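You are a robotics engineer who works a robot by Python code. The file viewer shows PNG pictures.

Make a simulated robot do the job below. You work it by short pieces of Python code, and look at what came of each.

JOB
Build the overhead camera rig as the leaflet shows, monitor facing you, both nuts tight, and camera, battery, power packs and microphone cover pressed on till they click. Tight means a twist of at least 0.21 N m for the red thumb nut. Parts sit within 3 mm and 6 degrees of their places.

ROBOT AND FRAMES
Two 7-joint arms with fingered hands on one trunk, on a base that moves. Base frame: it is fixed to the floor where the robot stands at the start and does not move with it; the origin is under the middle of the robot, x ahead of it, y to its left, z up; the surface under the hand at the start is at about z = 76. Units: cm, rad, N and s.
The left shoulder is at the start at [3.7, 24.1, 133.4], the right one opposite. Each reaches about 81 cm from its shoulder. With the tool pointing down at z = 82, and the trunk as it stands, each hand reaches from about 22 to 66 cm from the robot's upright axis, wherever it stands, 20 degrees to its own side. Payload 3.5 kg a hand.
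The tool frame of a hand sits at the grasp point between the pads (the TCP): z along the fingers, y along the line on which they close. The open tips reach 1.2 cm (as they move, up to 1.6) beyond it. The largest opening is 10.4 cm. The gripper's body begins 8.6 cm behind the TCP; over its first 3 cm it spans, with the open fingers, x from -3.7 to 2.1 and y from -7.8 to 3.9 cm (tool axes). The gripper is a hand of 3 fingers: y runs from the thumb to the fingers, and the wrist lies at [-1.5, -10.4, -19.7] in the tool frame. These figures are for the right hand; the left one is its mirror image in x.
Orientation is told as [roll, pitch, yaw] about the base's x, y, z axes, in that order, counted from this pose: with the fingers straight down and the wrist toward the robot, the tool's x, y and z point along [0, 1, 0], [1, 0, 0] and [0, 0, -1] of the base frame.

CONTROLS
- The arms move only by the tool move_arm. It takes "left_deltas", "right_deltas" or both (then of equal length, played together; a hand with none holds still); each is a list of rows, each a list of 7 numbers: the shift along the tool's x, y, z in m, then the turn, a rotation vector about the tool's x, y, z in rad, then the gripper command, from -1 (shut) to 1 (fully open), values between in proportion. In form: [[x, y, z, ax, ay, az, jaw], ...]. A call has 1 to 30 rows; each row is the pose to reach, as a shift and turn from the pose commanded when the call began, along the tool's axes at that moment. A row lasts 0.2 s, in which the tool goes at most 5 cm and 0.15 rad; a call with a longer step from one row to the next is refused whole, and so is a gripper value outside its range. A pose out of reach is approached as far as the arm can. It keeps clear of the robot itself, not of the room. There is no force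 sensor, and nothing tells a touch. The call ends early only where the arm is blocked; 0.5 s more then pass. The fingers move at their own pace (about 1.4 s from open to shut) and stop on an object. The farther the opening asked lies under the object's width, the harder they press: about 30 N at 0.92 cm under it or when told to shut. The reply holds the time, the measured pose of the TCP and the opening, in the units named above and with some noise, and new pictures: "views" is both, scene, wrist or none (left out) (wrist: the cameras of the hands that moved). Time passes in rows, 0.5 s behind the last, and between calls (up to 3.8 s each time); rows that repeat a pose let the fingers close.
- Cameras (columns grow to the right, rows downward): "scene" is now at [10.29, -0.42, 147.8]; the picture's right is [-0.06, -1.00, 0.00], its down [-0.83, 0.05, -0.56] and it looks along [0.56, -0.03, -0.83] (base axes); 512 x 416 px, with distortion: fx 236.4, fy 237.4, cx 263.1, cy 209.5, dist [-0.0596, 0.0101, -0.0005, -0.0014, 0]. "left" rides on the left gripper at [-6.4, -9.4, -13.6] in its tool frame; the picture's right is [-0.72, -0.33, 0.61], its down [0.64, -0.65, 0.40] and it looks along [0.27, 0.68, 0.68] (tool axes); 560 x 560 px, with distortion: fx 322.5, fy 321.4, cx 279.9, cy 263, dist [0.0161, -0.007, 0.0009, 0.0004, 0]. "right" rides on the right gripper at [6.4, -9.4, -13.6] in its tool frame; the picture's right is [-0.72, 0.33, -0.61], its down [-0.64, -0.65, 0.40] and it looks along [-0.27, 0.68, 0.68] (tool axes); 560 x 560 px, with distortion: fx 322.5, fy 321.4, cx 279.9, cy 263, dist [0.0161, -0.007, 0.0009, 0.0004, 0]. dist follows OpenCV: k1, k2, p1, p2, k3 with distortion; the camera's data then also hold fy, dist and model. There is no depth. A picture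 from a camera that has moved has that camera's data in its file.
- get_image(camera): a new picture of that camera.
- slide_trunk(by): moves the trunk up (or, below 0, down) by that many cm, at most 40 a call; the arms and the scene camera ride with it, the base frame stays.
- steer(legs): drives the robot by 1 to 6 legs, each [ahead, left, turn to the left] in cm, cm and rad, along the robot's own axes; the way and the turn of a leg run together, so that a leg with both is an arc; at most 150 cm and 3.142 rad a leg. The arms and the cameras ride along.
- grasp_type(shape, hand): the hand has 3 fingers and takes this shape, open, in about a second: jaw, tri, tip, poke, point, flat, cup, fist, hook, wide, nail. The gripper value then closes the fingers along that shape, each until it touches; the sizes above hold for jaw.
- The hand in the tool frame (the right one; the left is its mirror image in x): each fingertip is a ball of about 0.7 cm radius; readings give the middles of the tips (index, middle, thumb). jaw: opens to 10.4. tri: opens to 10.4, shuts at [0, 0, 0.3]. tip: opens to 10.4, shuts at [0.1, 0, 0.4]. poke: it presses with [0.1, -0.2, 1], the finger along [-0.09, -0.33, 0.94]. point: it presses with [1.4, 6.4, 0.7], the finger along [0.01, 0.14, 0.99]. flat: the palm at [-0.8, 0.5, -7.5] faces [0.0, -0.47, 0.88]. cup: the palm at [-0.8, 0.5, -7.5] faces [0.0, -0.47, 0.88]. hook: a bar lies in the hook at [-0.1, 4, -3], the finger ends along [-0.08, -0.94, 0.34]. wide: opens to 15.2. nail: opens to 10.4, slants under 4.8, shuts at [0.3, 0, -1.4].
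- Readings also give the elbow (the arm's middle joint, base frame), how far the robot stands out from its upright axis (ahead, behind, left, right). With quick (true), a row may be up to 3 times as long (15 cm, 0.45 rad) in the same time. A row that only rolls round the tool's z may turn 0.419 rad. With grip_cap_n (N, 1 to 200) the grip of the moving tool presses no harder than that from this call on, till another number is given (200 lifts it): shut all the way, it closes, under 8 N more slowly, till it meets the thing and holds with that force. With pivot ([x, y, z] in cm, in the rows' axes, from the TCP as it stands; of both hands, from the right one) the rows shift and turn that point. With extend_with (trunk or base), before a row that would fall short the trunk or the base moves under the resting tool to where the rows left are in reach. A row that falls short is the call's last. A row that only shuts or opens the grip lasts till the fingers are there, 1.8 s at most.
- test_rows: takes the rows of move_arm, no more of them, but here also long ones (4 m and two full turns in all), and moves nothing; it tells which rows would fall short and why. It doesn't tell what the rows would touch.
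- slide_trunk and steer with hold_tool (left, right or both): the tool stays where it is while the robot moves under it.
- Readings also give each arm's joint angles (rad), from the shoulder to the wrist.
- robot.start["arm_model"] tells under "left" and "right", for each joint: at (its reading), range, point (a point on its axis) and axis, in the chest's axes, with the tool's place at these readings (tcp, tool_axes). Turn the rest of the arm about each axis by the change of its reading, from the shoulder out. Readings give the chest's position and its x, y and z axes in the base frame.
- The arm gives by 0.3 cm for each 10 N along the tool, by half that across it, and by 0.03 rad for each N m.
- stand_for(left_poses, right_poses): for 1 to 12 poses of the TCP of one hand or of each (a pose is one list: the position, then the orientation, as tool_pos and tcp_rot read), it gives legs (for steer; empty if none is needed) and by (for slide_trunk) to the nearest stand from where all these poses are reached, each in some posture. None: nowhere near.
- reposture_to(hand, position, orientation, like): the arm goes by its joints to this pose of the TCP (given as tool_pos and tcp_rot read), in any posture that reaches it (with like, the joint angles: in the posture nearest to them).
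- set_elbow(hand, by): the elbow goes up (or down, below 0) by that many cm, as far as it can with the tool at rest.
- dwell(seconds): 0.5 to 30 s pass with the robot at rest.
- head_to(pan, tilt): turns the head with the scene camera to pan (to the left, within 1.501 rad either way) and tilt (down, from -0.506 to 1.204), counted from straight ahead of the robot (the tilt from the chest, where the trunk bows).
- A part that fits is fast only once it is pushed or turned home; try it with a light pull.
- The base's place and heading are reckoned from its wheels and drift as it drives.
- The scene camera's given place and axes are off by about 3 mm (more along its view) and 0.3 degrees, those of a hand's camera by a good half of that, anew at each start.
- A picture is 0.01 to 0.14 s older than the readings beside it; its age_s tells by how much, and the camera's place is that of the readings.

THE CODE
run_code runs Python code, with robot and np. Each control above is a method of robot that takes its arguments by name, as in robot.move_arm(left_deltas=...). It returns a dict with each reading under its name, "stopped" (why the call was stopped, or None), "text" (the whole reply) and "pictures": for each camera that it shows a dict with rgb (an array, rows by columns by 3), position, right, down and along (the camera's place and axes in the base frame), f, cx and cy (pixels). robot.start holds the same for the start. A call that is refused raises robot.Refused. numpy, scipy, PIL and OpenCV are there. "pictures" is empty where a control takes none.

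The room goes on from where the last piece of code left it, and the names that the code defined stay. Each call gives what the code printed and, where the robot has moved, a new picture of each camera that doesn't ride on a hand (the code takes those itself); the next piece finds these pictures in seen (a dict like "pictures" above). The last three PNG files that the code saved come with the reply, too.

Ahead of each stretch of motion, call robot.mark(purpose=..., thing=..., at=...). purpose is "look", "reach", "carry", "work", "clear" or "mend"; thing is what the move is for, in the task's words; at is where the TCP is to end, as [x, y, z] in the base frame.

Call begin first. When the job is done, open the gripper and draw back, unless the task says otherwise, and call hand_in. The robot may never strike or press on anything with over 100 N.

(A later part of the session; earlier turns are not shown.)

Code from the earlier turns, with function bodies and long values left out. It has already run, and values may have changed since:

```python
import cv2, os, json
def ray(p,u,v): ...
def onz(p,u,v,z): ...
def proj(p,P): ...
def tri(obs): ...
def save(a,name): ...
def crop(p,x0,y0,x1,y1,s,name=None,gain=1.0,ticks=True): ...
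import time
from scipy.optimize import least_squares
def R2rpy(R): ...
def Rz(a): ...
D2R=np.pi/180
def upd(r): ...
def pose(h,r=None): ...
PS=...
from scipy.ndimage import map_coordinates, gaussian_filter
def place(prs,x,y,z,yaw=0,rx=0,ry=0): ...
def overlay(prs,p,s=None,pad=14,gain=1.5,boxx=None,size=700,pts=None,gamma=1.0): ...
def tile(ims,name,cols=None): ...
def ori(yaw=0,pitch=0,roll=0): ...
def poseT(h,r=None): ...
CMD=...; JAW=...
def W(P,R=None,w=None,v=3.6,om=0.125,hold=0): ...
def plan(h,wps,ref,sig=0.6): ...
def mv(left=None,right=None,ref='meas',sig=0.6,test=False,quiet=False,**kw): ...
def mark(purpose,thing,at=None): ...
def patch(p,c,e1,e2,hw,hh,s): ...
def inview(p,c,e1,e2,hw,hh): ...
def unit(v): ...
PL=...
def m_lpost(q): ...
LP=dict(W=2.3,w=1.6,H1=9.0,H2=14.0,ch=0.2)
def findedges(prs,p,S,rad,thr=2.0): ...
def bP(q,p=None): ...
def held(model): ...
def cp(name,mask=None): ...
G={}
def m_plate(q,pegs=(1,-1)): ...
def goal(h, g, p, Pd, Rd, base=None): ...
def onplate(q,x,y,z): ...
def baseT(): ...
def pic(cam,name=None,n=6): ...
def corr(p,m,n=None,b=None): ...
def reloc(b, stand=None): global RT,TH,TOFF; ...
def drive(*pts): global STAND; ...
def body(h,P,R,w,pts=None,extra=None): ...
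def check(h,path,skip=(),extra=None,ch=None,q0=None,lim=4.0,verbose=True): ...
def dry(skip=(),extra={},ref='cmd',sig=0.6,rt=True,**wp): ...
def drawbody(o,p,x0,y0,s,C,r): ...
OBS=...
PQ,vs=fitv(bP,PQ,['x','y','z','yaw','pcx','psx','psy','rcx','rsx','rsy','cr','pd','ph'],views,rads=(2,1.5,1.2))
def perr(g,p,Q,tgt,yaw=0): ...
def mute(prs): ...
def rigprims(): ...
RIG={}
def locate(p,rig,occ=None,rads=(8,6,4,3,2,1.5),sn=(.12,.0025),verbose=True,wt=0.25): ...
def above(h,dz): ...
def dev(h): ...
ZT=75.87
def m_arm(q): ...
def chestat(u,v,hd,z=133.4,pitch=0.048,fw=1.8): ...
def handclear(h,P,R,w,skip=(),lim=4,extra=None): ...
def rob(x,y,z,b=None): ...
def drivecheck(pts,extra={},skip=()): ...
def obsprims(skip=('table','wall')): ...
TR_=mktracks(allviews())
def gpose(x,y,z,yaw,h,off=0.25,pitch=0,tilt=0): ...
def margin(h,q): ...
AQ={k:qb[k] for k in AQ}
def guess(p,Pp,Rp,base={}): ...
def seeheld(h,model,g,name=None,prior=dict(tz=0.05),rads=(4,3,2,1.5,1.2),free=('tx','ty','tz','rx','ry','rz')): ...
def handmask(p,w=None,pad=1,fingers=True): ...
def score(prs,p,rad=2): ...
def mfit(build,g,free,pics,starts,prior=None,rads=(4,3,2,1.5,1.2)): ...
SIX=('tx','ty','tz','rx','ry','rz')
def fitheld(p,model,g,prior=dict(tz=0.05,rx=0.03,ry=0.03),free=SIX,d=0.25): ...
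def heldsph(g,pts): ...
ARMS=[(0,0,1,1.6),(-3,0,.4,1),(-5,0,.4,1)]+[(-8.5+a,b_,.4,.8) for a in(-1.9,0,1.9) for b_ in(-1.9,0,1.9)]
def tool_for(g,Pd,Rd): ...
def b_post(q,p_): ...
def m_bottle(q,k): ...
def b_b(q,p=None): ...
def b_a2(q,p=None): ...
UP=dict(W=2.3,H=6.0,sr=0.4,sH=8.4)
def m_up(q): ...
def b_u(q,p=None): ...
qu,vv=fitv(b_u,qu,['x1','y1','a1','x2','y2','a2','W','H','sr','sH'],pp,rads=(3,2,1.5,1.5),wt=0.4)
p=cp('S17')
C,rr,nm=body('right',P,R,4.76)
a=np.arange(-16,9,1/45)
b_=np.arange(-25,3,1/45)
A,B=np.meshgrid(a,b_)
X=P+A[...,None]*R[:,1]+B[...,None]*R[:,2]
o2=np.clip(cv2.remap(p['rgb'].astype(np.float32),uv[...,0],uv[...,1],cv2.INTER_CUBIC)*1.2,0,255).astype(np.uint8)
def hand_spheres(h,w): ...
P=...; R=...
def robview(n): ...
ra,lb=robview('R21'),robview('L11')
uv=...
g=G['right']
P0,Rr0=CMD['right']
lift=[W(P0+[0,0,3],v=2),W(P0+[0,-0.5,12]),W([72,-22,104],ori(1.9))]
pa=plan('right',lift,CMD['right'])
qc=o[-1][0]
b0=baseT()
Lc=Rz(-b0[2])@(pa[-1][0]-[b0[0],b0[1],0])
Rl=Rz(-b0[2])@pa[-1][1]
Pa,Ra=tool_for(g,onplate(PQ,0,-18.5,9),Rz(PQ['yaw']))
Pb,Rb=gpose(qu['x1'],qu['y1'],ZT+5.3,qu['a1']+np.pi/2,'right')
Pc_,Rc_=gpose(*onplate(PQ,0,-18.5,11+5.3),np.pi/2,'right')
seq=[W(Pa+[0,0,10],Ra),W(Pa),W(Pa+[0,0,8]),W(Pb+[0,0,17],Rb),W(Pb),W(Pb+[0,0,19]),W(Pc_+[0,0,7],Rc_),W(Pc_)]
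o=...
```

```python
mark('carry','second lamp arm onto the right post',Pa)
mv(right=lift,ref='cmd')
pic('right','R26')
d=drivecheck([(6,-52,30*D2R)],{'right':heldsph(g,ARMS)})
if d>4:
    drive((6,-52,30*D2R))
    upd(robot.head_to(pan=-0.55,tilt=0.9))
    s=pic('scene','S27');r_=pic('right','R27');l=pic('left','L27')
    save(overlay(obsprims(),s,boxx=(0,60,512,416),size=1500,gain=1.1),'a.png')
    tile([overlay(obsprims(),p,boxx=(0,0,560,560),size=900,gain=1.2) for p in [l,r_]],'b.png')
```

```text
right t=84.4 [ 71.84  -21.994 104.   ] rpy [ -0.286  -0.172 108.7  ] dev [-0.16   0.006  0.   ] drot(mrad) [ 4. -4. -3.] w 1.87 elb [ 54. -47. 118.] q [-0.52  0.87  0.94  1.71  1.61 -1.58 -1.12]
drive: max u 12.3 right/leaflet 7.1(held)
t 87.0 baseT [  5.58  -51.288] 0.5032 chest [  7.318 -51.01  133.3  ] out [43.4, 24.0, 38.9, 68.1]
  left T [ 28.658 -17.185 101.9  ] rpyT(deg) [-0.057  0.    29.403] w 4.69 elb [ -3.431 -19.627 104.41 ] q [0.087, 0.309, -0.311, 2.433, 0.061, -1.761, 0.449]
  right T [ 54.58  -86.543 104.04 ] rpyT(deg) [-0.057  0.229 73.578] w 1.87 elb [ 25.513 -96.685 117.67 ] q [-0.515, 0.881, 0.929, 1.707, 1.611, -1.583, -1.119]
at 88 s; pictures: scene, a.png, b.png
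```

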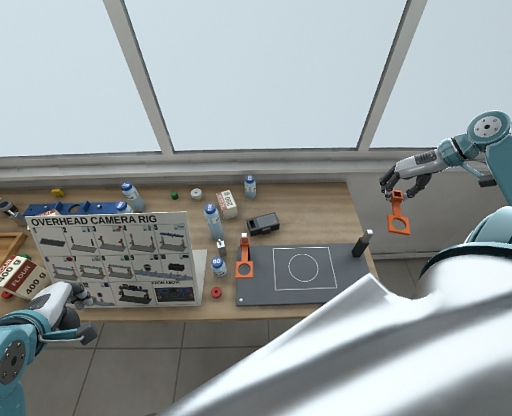

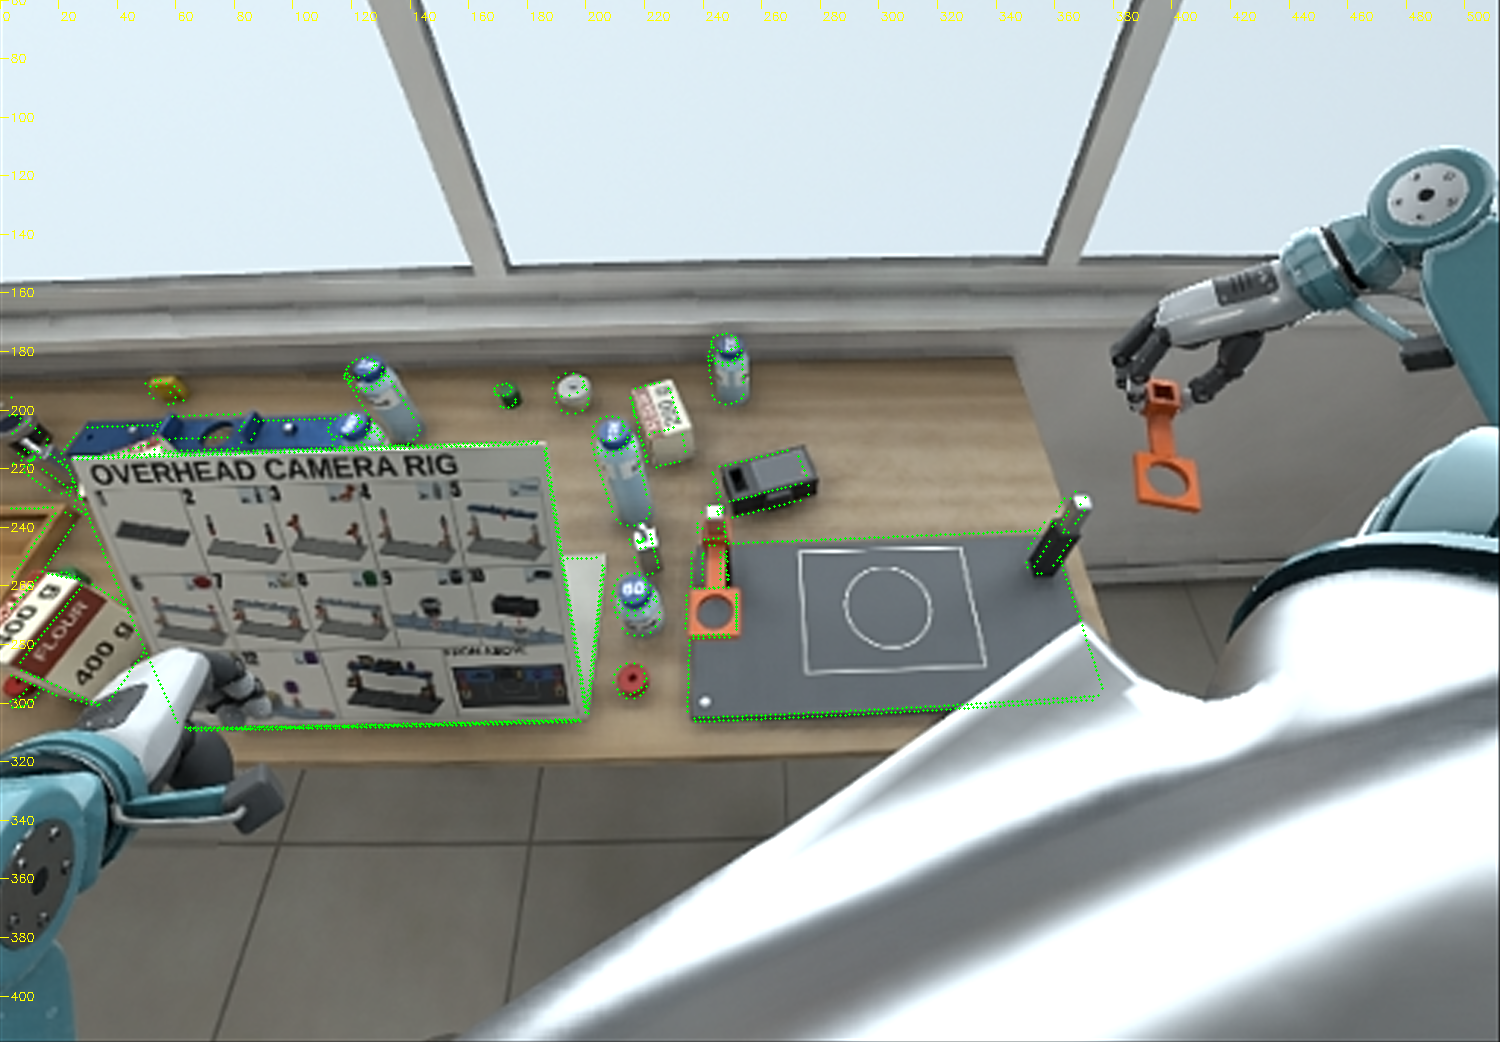

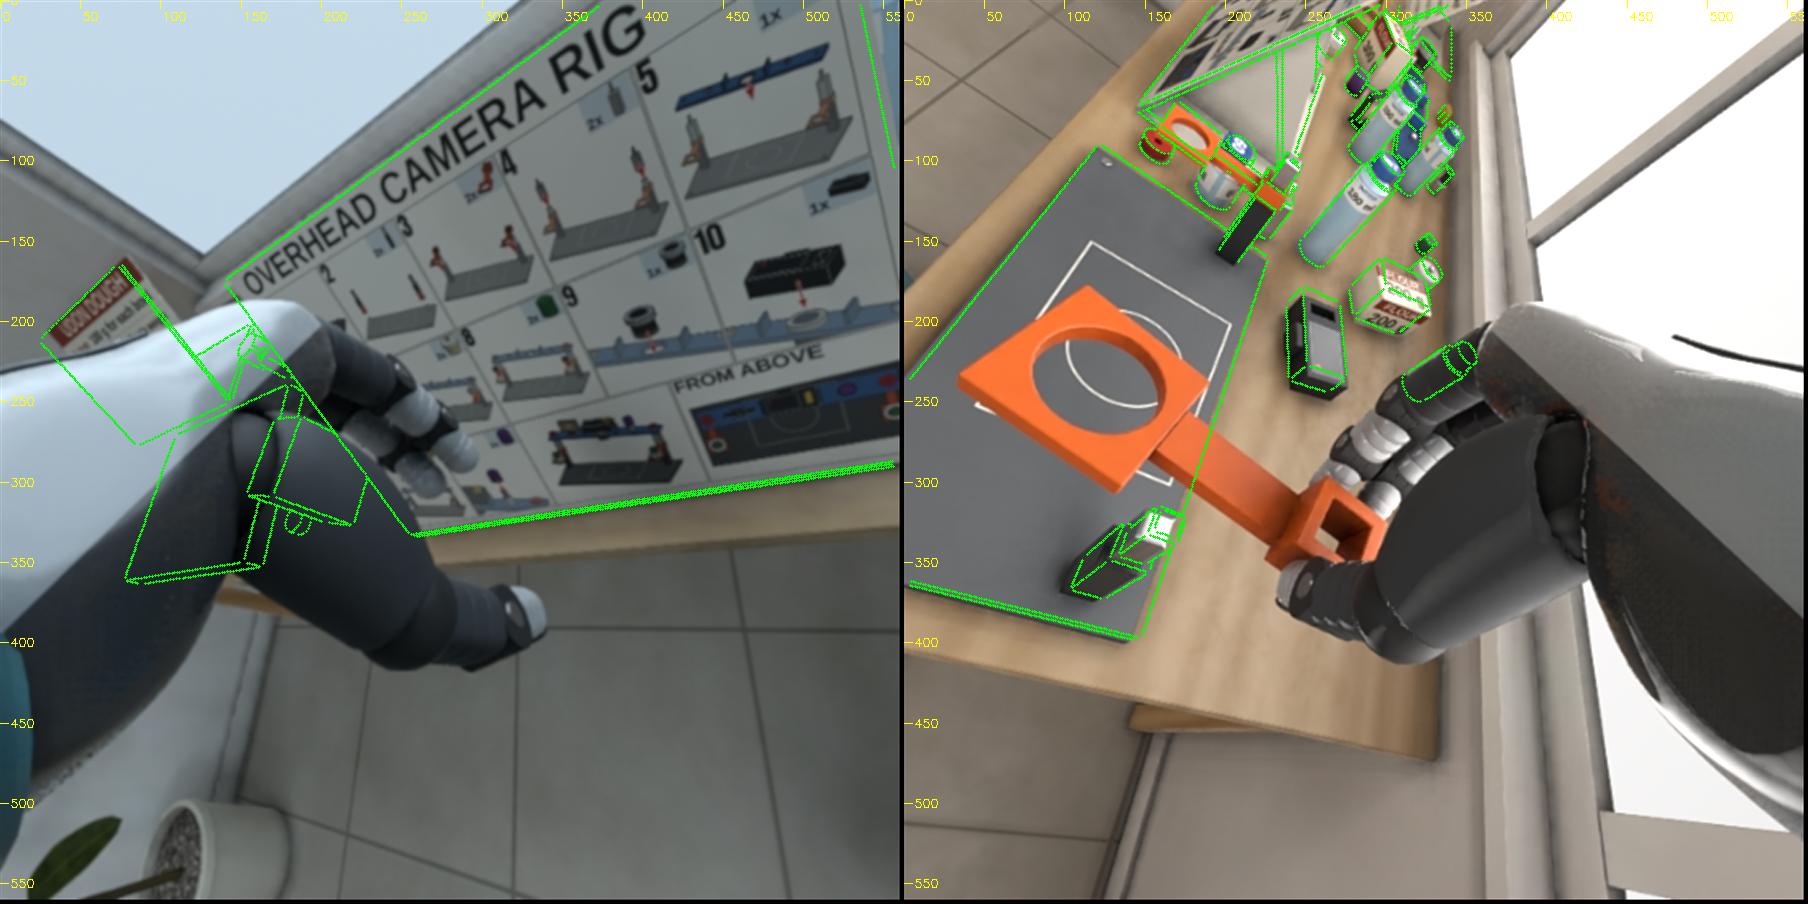

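```python
lib9=r'''
def refplanes():
    out=[]
    for t in TR_:
        if not t['pl'] or len(t['obs'])<3: continue
        c,e1,e2,_=PL[t['pl']]; out.append((t,e1,e2))
    return out
def match1(p0,uv0,p,X,e1,e2,hw,hh,sr,s=10,thr=0.8):
    r1=inview(p,X,e1,e2,hw,hh)
    if r1<1.5: return None
    n=np.cross(e1,e2); d=ray(p0,*uv0); c=p0['position']+d*((X-p0['position'])@n)/(d@n)
    if abs(unit(p['position']-X)@n)<0.25 or np.sign((p['position']-X)@n)!=np.sign((p0['position']-X)@n): return None
    T=patch(p0,c,e1,e2,hw,hh,s); I=patch(p,X,e1,e2,hw+sr,hh+sr,s); sg=0.6*s/r1
    hp=lambda a:gaussian_filter(a,sg)-gaussian_filter(a,s*0.8)
    m=cv2.matchTemplate(hp(I),hp(T),cv2.TM_CCOEFF_NORMED); j,i=np.unravel_index(m.argmax(),m.shape)
    if m[j,i]<thr or min(i,j)==0 or j==m.shape[0]-1 or i==m.shape[1]-1: return None
    di=0.5*(m[j,i-1]-m[j,i+1])/(m[j,i-1]-2*m[j,i]+m[j,i+1]); dj=0.5*(m[j-1,i]-m[j+1,i])/(m[j-1,i]-2*m[j,i]+m[j+1,i])
    return proj(p,X+e1*(i+di-(m.shape[1]-1)/2)/s+e2*(j+dj-(m.shape[0]-1)/2)/s)
def relocalize(names,srs=(6,1.2)):
    for sr in srs:
        ps=[cp(n) for n in names]; obs=[]
        for t,e1,e2 in refplanes():
            hw,hh=(1.0,2.5) if t['pl']=='tray' else ((2.2,2.0) if t['pl']!='plate' else ((5.5,5.5) if abs(t['X'][1]-PQ['y'])<2 else (1.2,1.5)))
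            p0=cp(t['obs'][0][0])
            for k,p in enumerate(ps):
                uv=match1(p0,t['obs'][0][1],p,t['X'],e1,e2,hw,hh,sr,s=6 if sr>2 else 12)
                if uv is not None: obs.append((k,t['X'],uv))
        K=np.array([o[0] for o in obs]); X=np.array([o[1] for o in obs]); U=np.array([o[2] for o in obs]); z6=np.zeros(6)
        def f(x,full):
            e=np.zeros_like(U)
            for k,p in enumerate(ps):
                if (K==k).any(): e[K==k]=proj(corr(p,x[3+6*k:9+6*k] if full else z6,None,x[:3]),X[K==k])-U[K==k]
            return e
        x=np.zeros(3+6*len(ps))
        for fs in (8,3,1): x[:3]=least_squares(lambda b:f(b,False).ravel(),x[:3],loss='cauchy',f_scale=fs,x_scale=[1,1,.02]).x
        good=np.linalg.norm(f(x,False),axis=1)<3; K,X,U=K[good],X[good],U[good]
        x=least_squares(lambda x:np.r_[f(x,True).ravel()/0.3,x[3:]/np.tile([.06]*3+[.0015]*3,len(ps))],x,loss='soft_l1',x_scale='jac').x
        print('reloc',x[:3],'n',np.bincount(K,minlength=len(ps)),'of',len(good),'med %.2f'%np.median(np.abs(f(x,True))))
        reloc(x[:3])
    print('base',baseT())
'''
open('lib9.py','w').write(lib9); exec(lib9)
t0=time.time(); relocalize(['S27','L27','R27']); print(time.time()-t0)
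p=cp('R27'); G['right']=g=fitheld(p,m_arm,G['right'],prior=dict(tz=.1,rx=.05,ry=.05))
v=locate(handmask(cp('R27')),rigprims(),held(m_arm)(g,p))
Pt,Rt=goal('right',g,v,onplate(PQ,0,-18.5,15.3),Rz(PQ['yaw']))
wp=[W(Pt+[0,0,3],Rt,v=2.5),W(Pt,v=1.5)]
dry(right=wp+[W(Pt-[0,0,6.3])],skip=('postR',),extra={'right':heldsph(g,ARMS)});
```

```text
reloc [ 0.257 -0.028  0.012] n [56 53  2] of 117 med 0.07
reloc [-0.004 -0.     0.   ] n [57 52  2] of 111 med 0.06
base [  5.825 -51.337   0.515]
3.942925453186035
score 0.87 {'tx': -0.314, 'ty': -0.038, 'tz': 1.419, 'rx': 0.008, 'ry': -0.028, 'rz': 1.562}
fit:  | rms 0.10 n 880
    R27 [-0.035  0.102 -0.27 ] [-0.5 -0.3  2.8]
right n 9 end [ 52.744 -82.865  87.577] rpy [ 1.5 -0.4 89.5] ikerr 0.01 q [-0.34  0.78  0.47  1.4   1.53 -1.42 -1.6 ] elb [ 27. -93. 113.] | 
arm-arm 36.1
every row is in reach
at 88 s; pictures: scene
```

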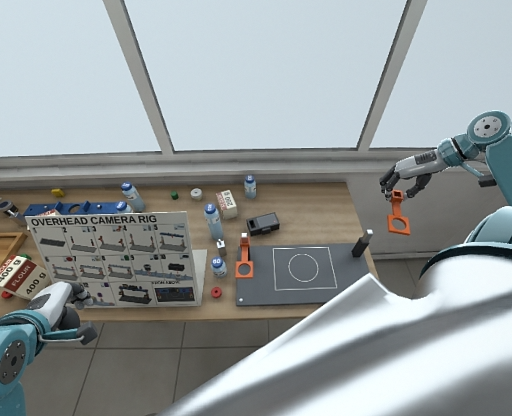

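```python
mv(right=wp,ref='cmd')
```

```text
right t=90.0 [ 52.777 -82.85   93.82 ] rpy [ 1.49  -0.458 89.568] dev [ 0.032  0.014 -0.057] drot(mrad) [0. 0. 2.] w 1.87 elb [ 27. -94. 115.] q [-0.43  0.83  0.61  1.57  1.58 -1.52 -1.45]
at 90 s; pictures: scene
```

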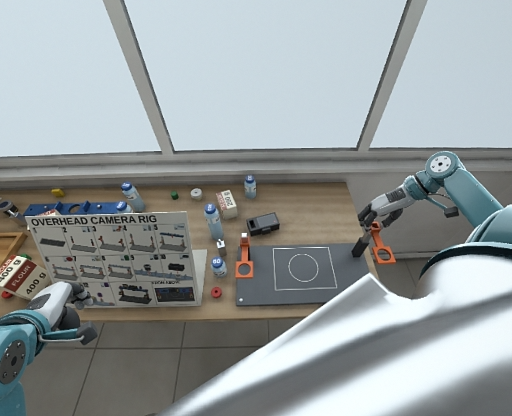

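```python
def hover(h,name,model,local,tgt,yaw=0,boxx=None,prior=dict(tz=.1,rx=.05,ry=.05),free=SIX,gain=None,**kw):
    p=pic(h,name); g=G[h]=fitheld(p,model,G[h],prior=prior,free=free)
    v=locate(handmask(cp(name)),local,held(model)(g,p),**kw); perr(g,v,PQ,tgt,yaw); handmask(v,fingers=False)
    boxx=boxx or ((140,270,320,440) if h=='right' else (240,270,420,440)); gain=gain or (1.1 if h=='right' else 1.5)
    tile([overlay(local+held(model)(g,v),v,boxx=boxx,size=1000,gain=gain),overlay(rigprims()+held(model)(g,v),v,boxx=(0,0,560,560),size=800,gain=gain)],h+'.png')
    return g,v
g,v=hover('right','R28',m_arm,bP(PQ)+RIG['postR'],(0,-18.5,14))
```

```text
score 0.88 {'tx': -0.208, 'ty': -0.078, 'tz': 1.409, 'rx': -0.008, 'ry': -0.007, 'rz': 1.542}
fit:  | rms 0.13 n 748
    R28 [-0.087  0.22   0.097] [3.5 0.2 2.3]
right part rel. target [-0.101  0.189  0.977] deg [1.143 1.242 1.4  ]
at 90 s; pictures: right.png
```

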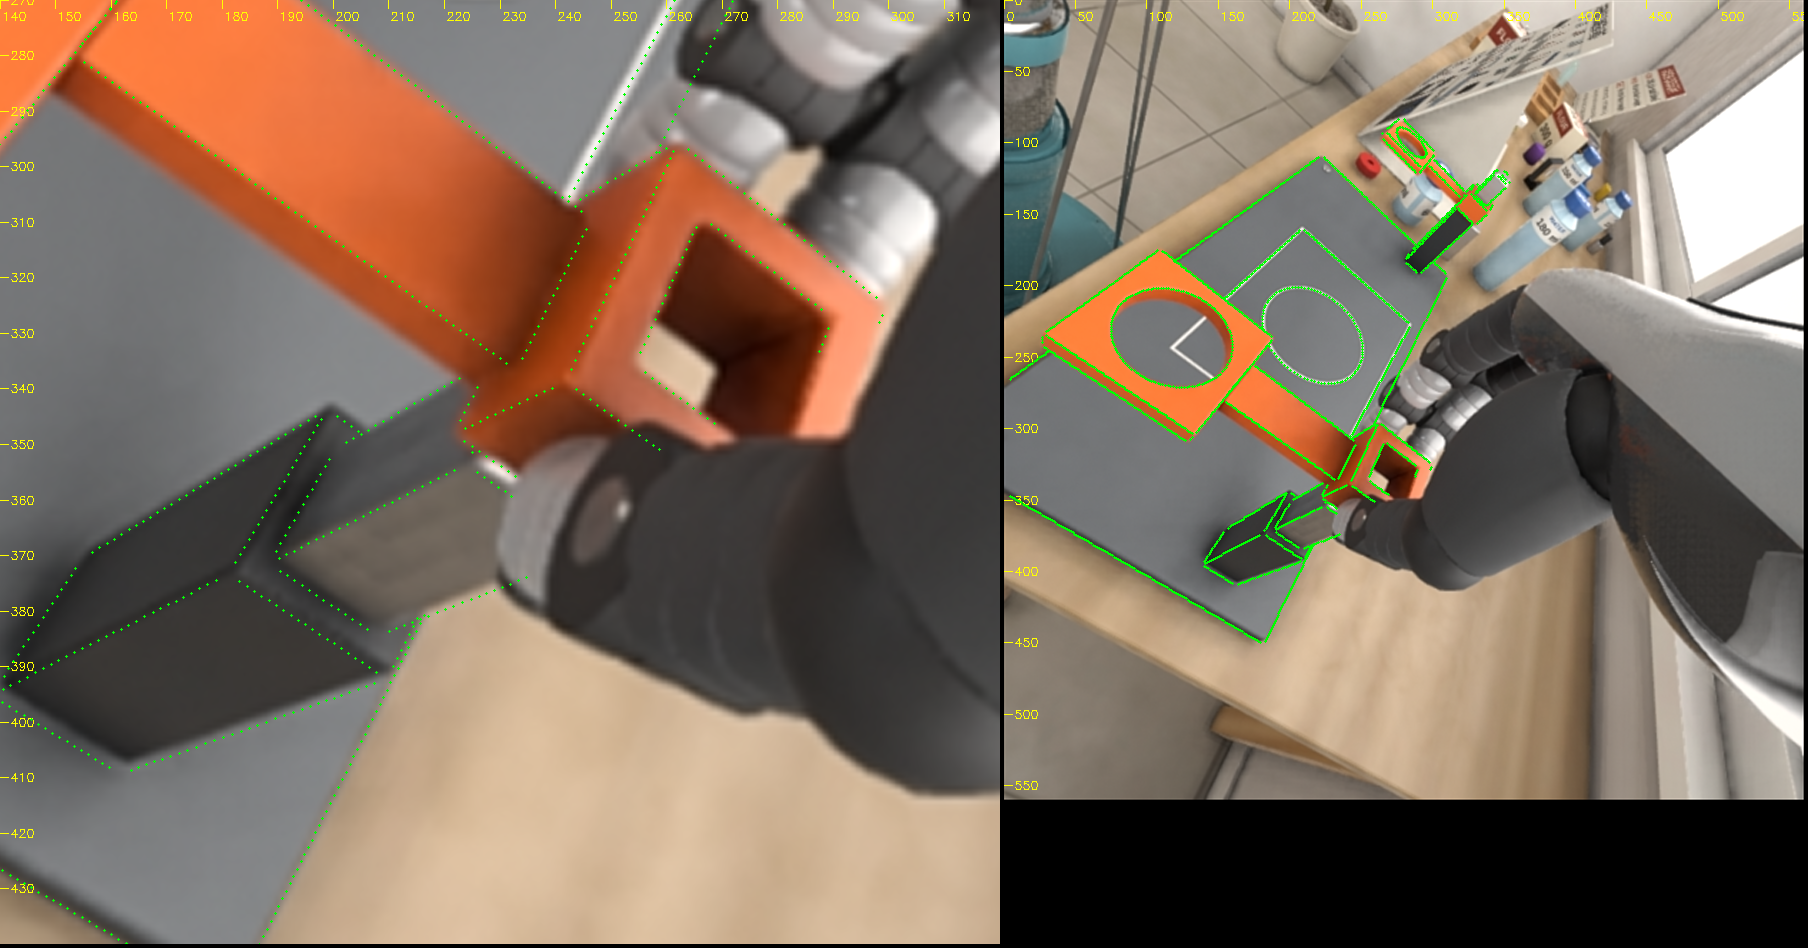

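```python
_fe2=findedges
def findedges(prs,p,S,rad,thr=2.0):
    q,nr,w=_fe2(prs,p,S,rad,thr)
    return q,nr,w*np.array([getattr(pr,'wt',1.0) for pr in prs])[S[:,0].astype(int)]
def wt(pr,w): pr.wt=w; return pr
_mp=m_plate
def m_plate(q,pegs=()):
    o=_mp(q,pegs); o[0].wt=0.2; return o
for w_,rads in [(0.25,(8,6,4,3,2,1.5)),(0.5,(8,6,4,3,2,1.5)),(0.5,(4,3,2,1.5))]:
    v=locate(handmask(cp('R28')),bP(PQ)+RIG['postR'],held(m_arm)(g,cp('R28')),wt=w_,rads=rads); perr(g,v,PQ,(0,-18.5,14))
handmask(v,fingers=False)
tile([overlay(bP(PQ)+RIG['postR']+held(m_arm)(g,v),v,boxx=(120,300,280,460),size=1000,gain=1.1),overlay(rigprims()+held(m_arm)(g,v),v,boxx=(140,70,380,310),size=900,gain=1.1)],'a.png')
```

```text
fit:  | rms 0.06 n 724
    R28 [-0.105  0.102 -0.178] [-0.6  1.   1. ]
right part rel. target [-0.201  0.018  1.194] deg [0.981 1.089 1.29 ]
fit:  | rms 0.10 n 722
    R28 [-0.139  0.1   -0.196] [-0.6  2.   0.9]
right part rel. target [-0.218  0.002  1.196] deg [1.01  1.046 1.274]
fit:  | rms 0.10 n 722
    R28 [-0.139  0.1   -0.196] [-0.6  2.   0.9]
right part rel. target [-0.218  0.002  1.196] deg [1.01  1.046 1.274]
at 90 s; pictures: a.png
```

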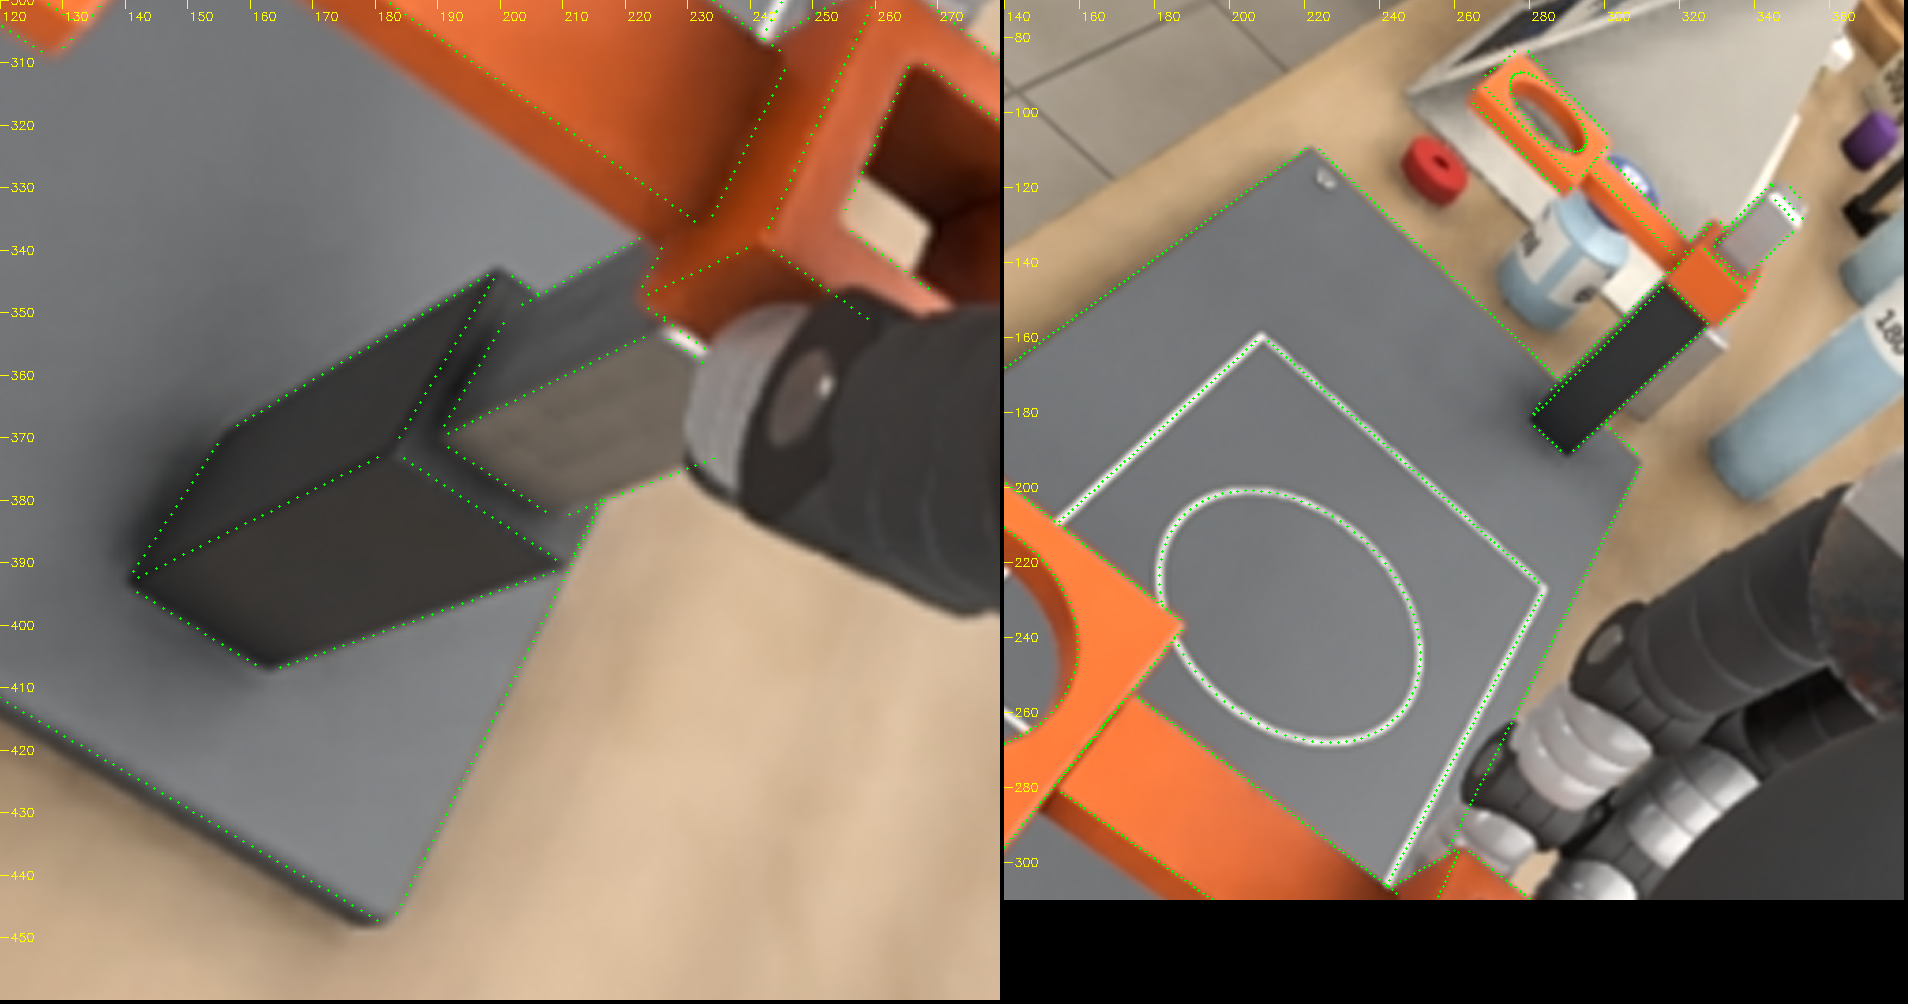

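```python
h='right'; TG={h:goal(h,g,v,onplate(PQ,0,-18.5,9),Rz(PQ['yaw']))}
print(TG[h][0]-CMD[h][0],R2rpy(TG[h][1])/D2R); d0=dev(h)
mv(right=[W(above(h,5.6),TG[h][1],v=0.6,hold=0.5),W(above(h,3.9),v=0.6)],ref='cmd')
dd=dev(h)-d0; print(dd)
p=pic('right','R29'); g2=fitheld(p,m_arm,g)
if dd[2]<0.25 and abs(g2['tz']-g['tz'])<0.15 and abs(g2['ry']-g['ry'])<0.04:
    mv(right=[W(above(h,0.6),v=1.0),W(above(h,-0.15),v=0.5)],ref='cmd'); print(dev(h)-d0)
    hover('right','R30',m_arm,bP(PQ)+RIG['postR'],(0,-18.5,9))
else: save(overlay(rigprims()+held(m_arm)(g2,p),p,boxx=(140,260,320,420),size=1000,gain=1.1),'a.png')
```

```text
[ 0.195  0.025 -6.2  ] [ 0.42   0.548 88.192]
right t=91.6 [ 52.964 -82.82   91.61 ] rpy [ 0.458  0.344 87.964] dev [0.025 0.019 0.032] drot(mrad) [ 4.  1. -4.] w 1.87 elb [ 26. -94. 114.] q [-0.42  0.8   0.57  1.55  1.53 -1.46 -1.48]
[-0.007  0.005  0.09 ]
score 0.89 {'tx': -0.203, 'ty': -0.076, 'tz': 1.417, 'rx': -0.009, 'ry': -0.008, 'rz': 1.54}
right t=93.3 [ 53.047 -82.766  87.54 ] rpy [ 0.458  0.286 87.907] dev [0.108 0.073 0.012] drot(mrad) [ 5.  1. -5.] w 1.82 elb [ 27. -92. 113.] q [-0.35  0.76  0.49  1.43  1.5  -1.4  -1.57]
[0.075 0.059 0.07 ]
score 0.80 {'tx': -0.119, 'ty': -0.092, 'tz': 1.417, 'rx': -0.012, 'ry': -0.008, 'rz': 1.576}
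fit:  | rms 0.06 n 824
    R30 [-0.173  0.173 -0.148] [ 0.3 -0.2  0.7]
right part rel. target [ 0.024  0.068 -0.085] deg [ 0.395  0.056 -2.194]
at 93 s; pictures: scene, right.png
```

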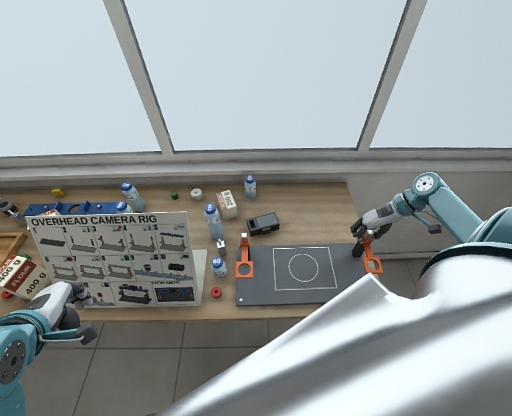

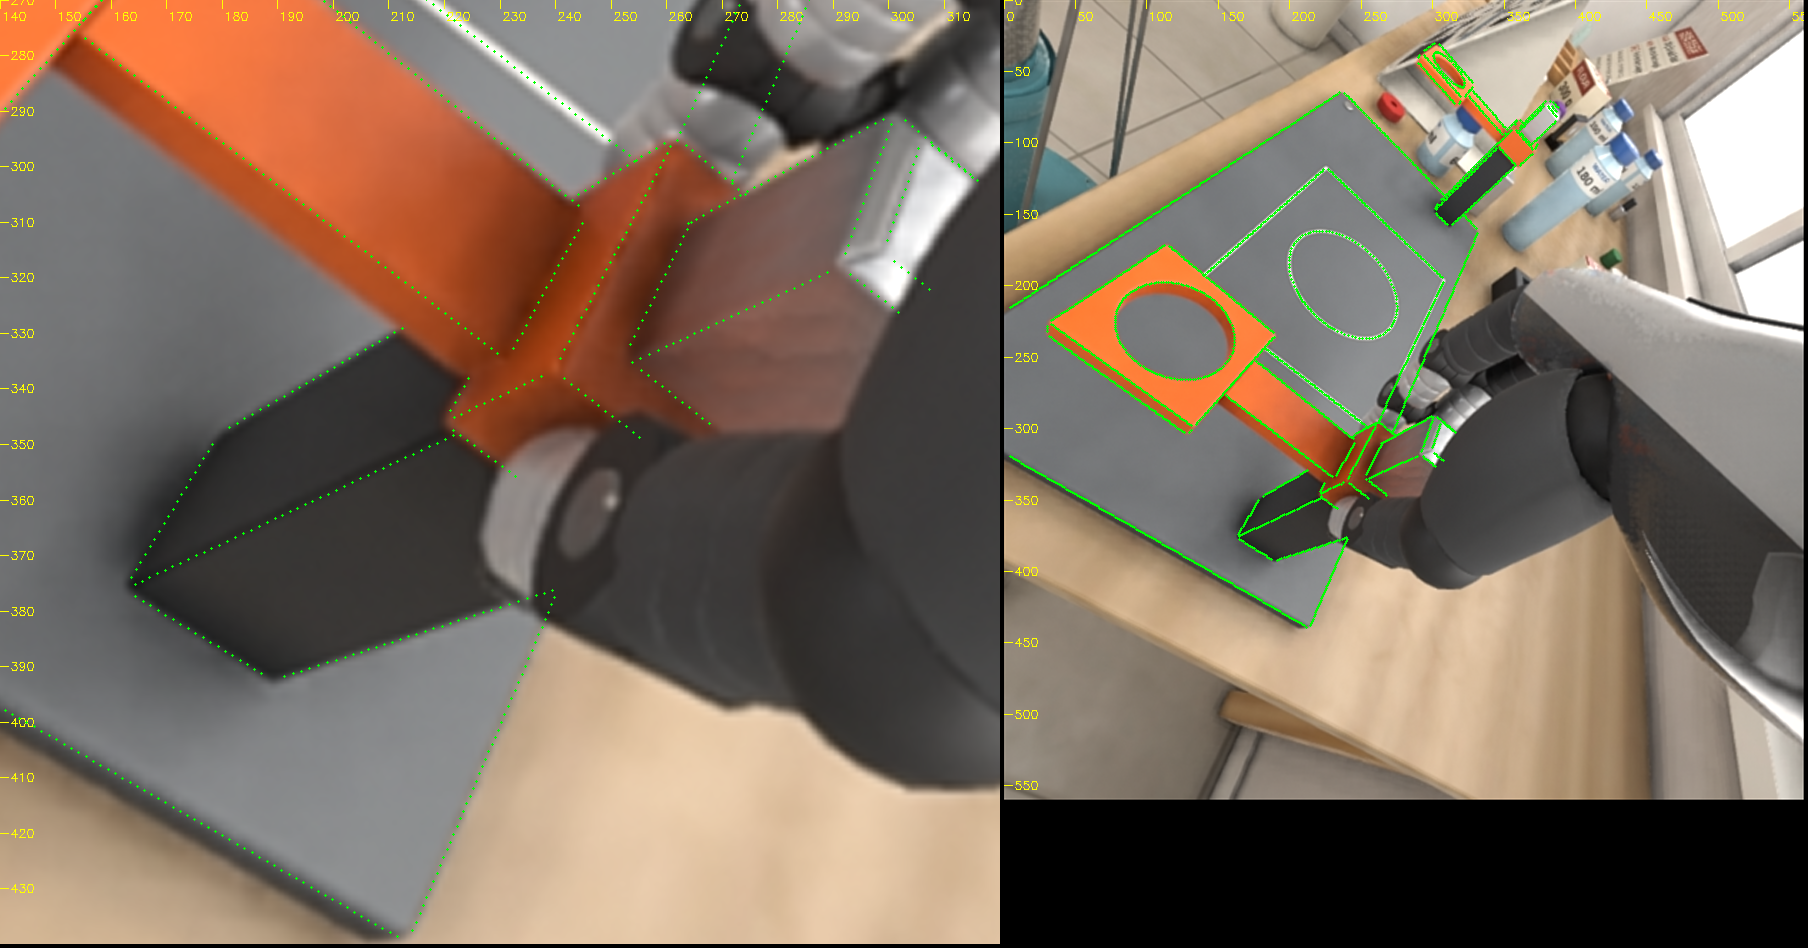

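```python
def turned(h,c,a,d=(0,0,0)):
    P,R=CMD[h]; c=np.array(c,float); return c+Rz(a)@(P-c)+d,Rz(a)@R
P,R=turned('right',onplate(PQ,0,-18.5,9),2.1*D2R,(0,0,-0.08))
mv(right=[W(P,R,om=0.02)],ref='cmd'); print(dev(h)-d0)
g,v=hover('right','R31',m_arm,bP(PQ)+RIG['postR'],(0,-18.5,9))
RIG['armR']=place(m_arm(AQ),*onplate(PQ,0,-18.5,9),PQ['yaw']); OBS['armR']=place(m_arm(AQ),*onplate(PQ,0,-18.5,9),PQ['yaw'])[::2]
UP={k:qu[k] for k in UP}
Pb,Rb=gpose(qu['x1'],qu['y1'],ZT+5.3,qu['a1']+np.pi/2,'right')
JAW['right']=4.6; P0=CMD['right'][0]
wp=[W(P0+[0,0,7],v=2.5),W([58,-62,98],ori(1.75),3.6),W([58,-43,96.5],Rb),W(Pb+[0,0,11.5],v=2.5),W(Pb+[0,0,6],v=2.5)]
pa=dry(right=wp+[W(Pb)],skip=('table','up1'))
JAW['right']=0.8
```

```text
right t=94.3 [ 52.939 -82.723  87.47 ] rpy [ 0.516  0.458 90.256] dev [0.007 0.118 0.022] drot(mrad) [ 2.  2. -1.] w 1.86 elb [ 27. -93. 113.] q [-0.34  0.78  0.47  1.42  1.5  -1.42 -1.6 ]
[-0.026  0.104  0.08 ]
score 0.43 {'tx': -0.245, 'ty': -0.057, 'tz': 1.342, 'rx': -0.125, 'ry': -0.013, 'rz': 1.626}
fit:  | rms 0.06 n 802
    R31 [-0.163 -0.102 -0.073] [2.  2.2 0.8]
right part rel. target [ 0.036  0.106 -0.035] deg [ 6.635 -0.072 -2.819]
right n 23 end [ 55.45  -37.827  81.17 ] rpy [  0.    0.  105.8] ikerr 0.01 q [ 0.67  0.17 -0.52  0.8   1.09 -1.08 -1.33] elb [ 40. -65. 110.] | postR 0.5(thumb@1), armR 0.6(thumb@0), postL 1.0(thumb@20), leaflet 1.9(finger@17), b60 2.2(finger@22), armL 2.2(thumb@22), b180 2.6(back@22), plate 3.9(thumb@22)
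arm-arm 27.4
every row is in reach
at 94 s; pictures: scene, right.png
```

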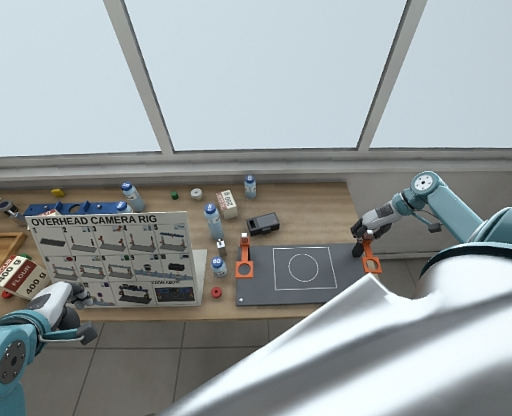

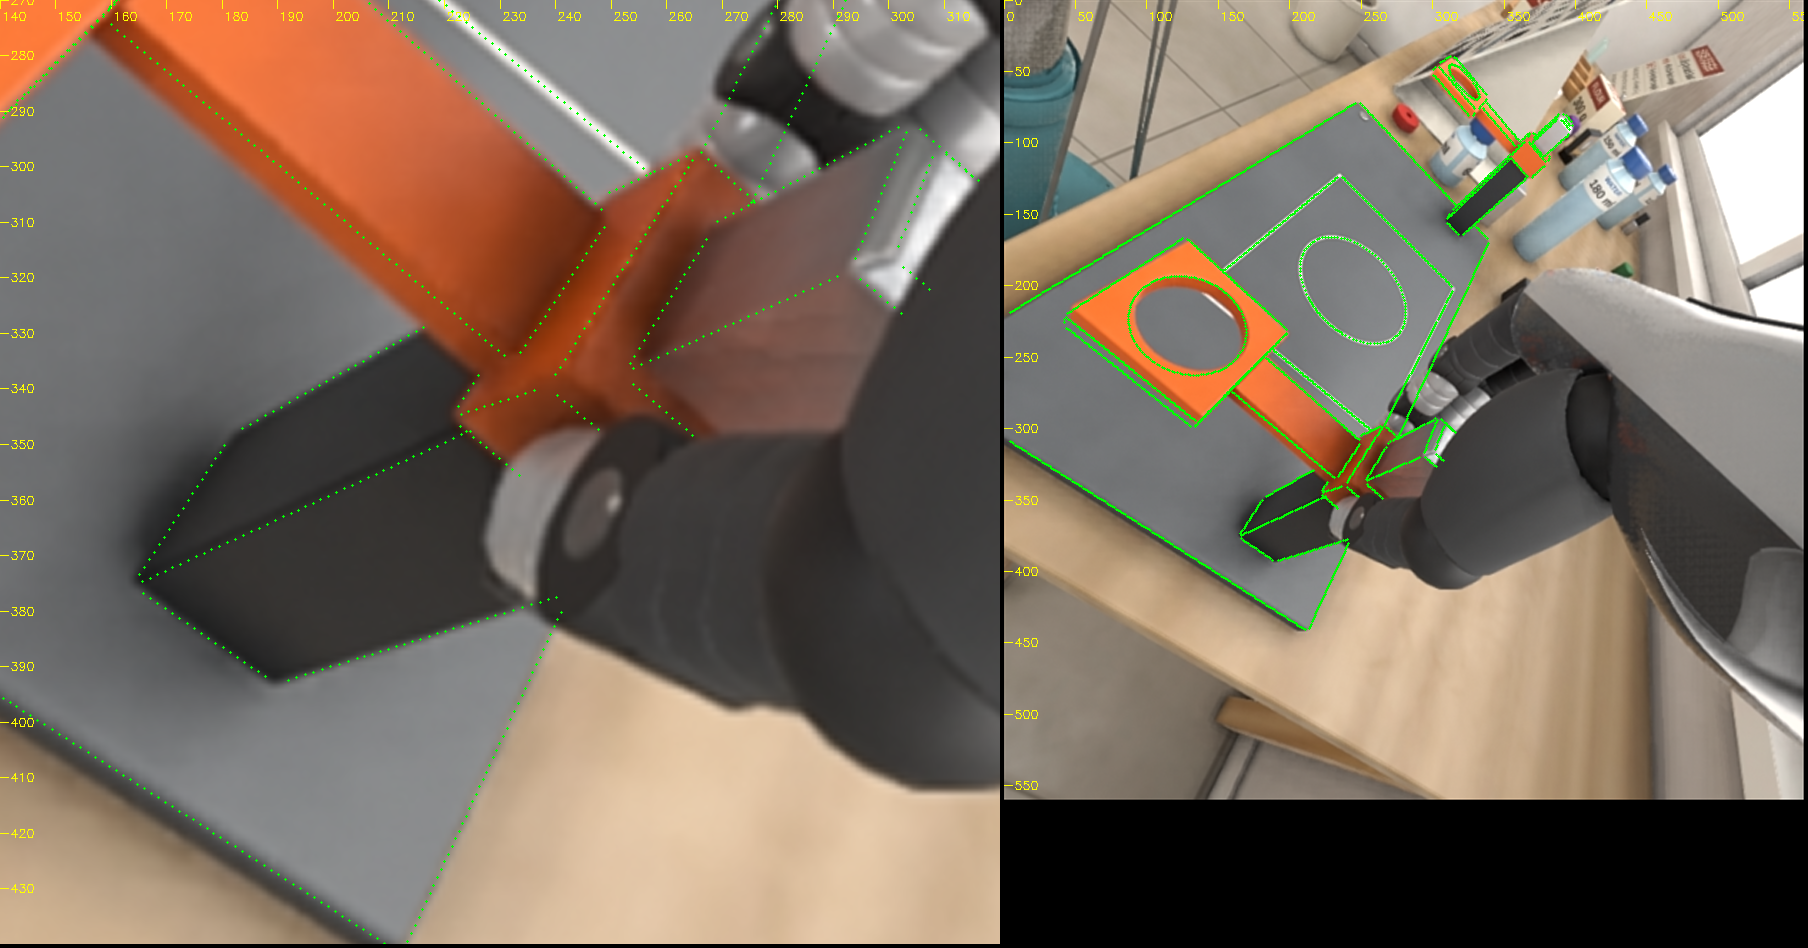

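```python
def b_ar(s_):
    def b(q,p=None): return place(m_arm(AQ),*onplate(PQ,q['x'],s_*18.5+q['y'],9+q['z']),PQ['yaw']+q['a'],q['rx'],q['ry'])+mute(place(m_lpost(LP),*onplate(PQ,0,s_*18.5,0),PQ['yaw']))
    return b
z6=dict(x=0,y=0,z=0,a=0,rx=0,ry=0); F6=list(z6); P6=dict(z=.05,rx=.02,ry=.02,x=.15,y=.15)
qr=mfit(b_ar(-1),z6,F6,[v],[{},{'a':-.04},{'a':.04},{'a':-.07}],P6)
ql=mfit(b_ar(1),z6,F6,[v,locate(handmask(cp('R28')),bP(PQ)+RIG['postR'],held(m_arm)(G['right'],cp('R28'))),locate(cp('S27',[(365,270),(512,200),(512,416),(150,416)]),bP(PQ),sn=(.2,.003))],[{},{'a':-.04},{'a':.04}],P6)
def b_pr(q,p=None): return place(m_lpost(LP),*onplate(PQ,q['x'],-18.5+q['y'],q['z']),PQ['yaw']+q['a'],q['rx'],q['ry'])+mute(b_ar(-1)(qr)[:1])
qp=mfit(b_pr,z6,F6,[v],[{},{'a':-.04},{'a':.04}],P6)
tile([overlay(b_ar(-1)(qr)[:5]+b_pr(qp),v,size=1000,gain=1.1),overlay(b_ar(1)(ql),v,size=700,gain=1.1)],'a.png')
```

```text
score 0.84 {'x': 0.047, 'y': 0.063, 'z': -0.078, 'a': -0.069, 'rx': 0.008, 'ry': 0.003}
fit:  | rms 0.06 n 710
    R28 [-0.105  0.103 -0.177] [-0.6  1.   1.1]
fit:  | rms 0.04 n 311
    S27 [ 0.046  0.024 -0.024] [-0.6  0.9 -0.3]
score 0.81 {'x': 0.075, 'y': -0.053, 'z': 0.002, 'a': -0.006, 'rx': 0.001, 'ry': -0.021}
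score 0.57 {'x': -0.014, 'y': -0.006, 'z': -0.003, 'a': -0.011, 'rx': -0.001, 'ry': 0.004}
at 94 s; pictures: a.png
```

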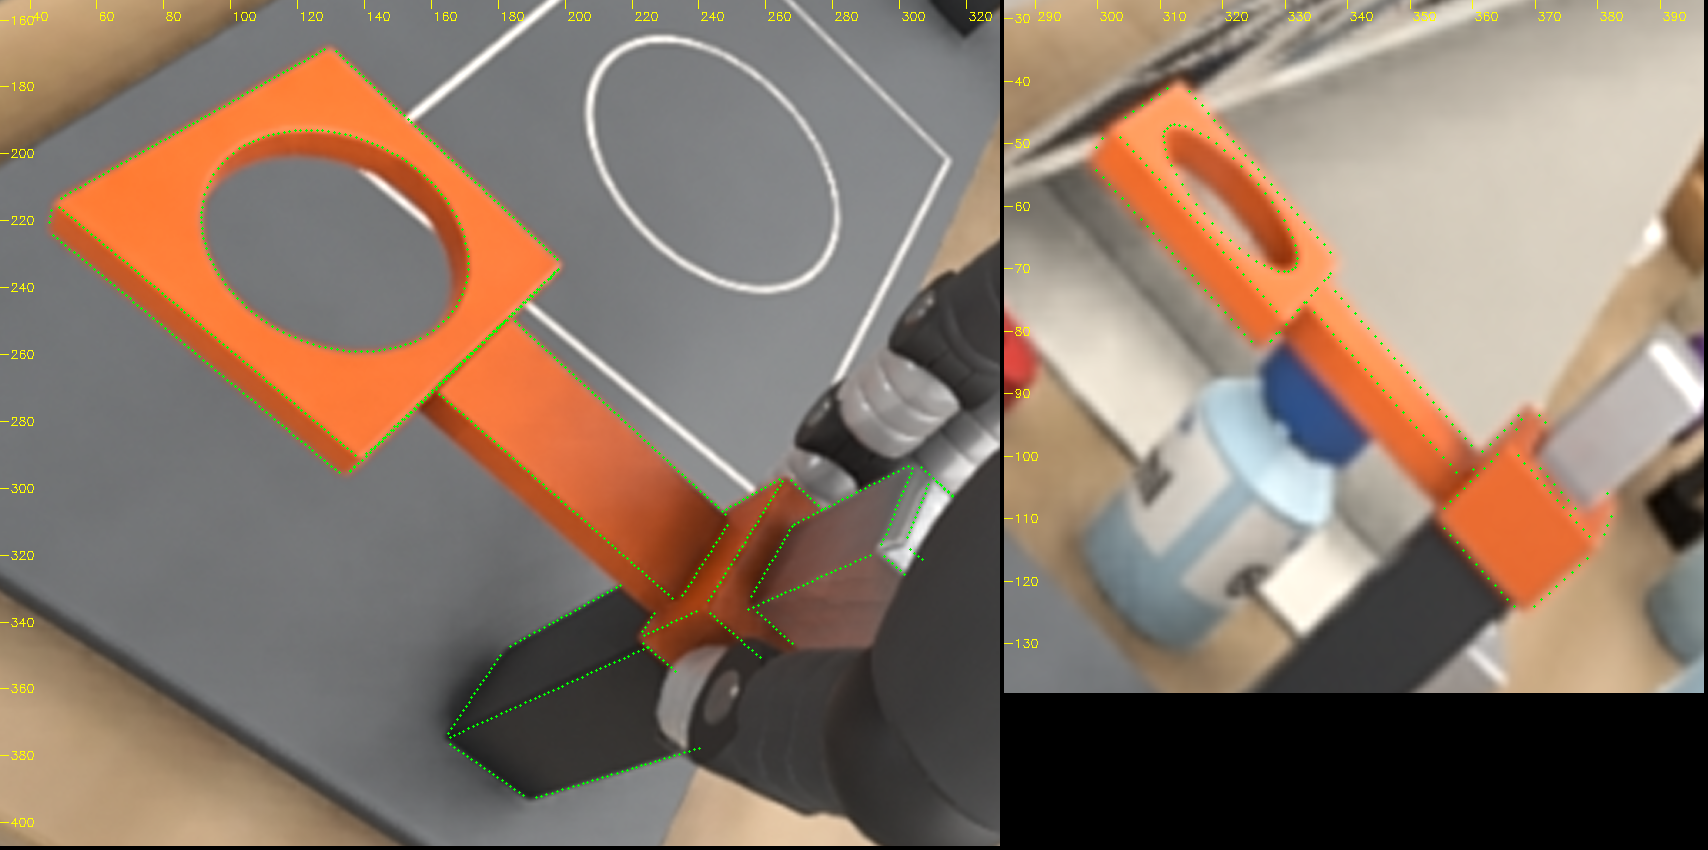

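```python
tile([crop(PS[n],200,240,340,400,4.2,gain=1.1) for n in ['R29','R30','R31']],'a.png')
for n in ['R25','R27','R28','R29','R30','R31','R21','R23']: print(n,PS[n]['r']['right_fingertips'],PS[n]['r']['right_width'])
p=handmask(pic('right','R32'),fingers=False); v2=locate(handmask(cp('R32')),bP(PQ)+RIG['postR'],b_ar(-1)(qr)[:5]); handmask(v2,fingers=False)
qr2=mfit(b_ar(-1),qr,F6,[v2],[{},{'a':-.03},{'a':.03}],P6)
```

```text
R25 [[0.52, 1.69, 0.33], [-1.11, 1.86, 0.45], [0.01, -1.9, 0.29]] 1.89
R27 [[0.57, 1.67, 0.42], [-1.11, 1.86, 0.45], [0.01, -1.9, 0.29]] 1.87
R28 [[0.76, 1.68, 0.38], [-1.07, 1.73, 0.39], [-0.01, -1.94, 0.33]] 1.87
R29 [[0.76, 1.68, 0.38], [-1.07, 1.73, 0.39], [-0.01, -1.94, 0.33]] 1.87
R30 [[0.89, 1.57, 0.34], [-1.07, 1.73, 0.39], [0.27, -1.9, 0.29]] 1.82
R31 [[0.41, 1.79, 0.41], [-1.2, 1.59, 0.37], [0.27, -1.9, 0.29]] 1.86
R21 [[0.6, 1.73, 0.41], [-1.09, 1.78, 0.33], [-0.08, -1.91, 0.3]] 2.01
R23 [[0.6, 1.73, 0.41], [-1.09, 1.78, 0.33], [-0.01, -1.91, 0.27]] 2.04
fit:  | rms 0.06 n 802
    R32 [-0.163 -0.102 -0.073] [2.  2.2 0.8]
score 0.84 {'x': 0.048, 'y': 0.073, 'z': -0.094, 'a': -0.068, 'rx': 0.009, 'ry': 0.005}
at 94 s; pictures: a.png
```

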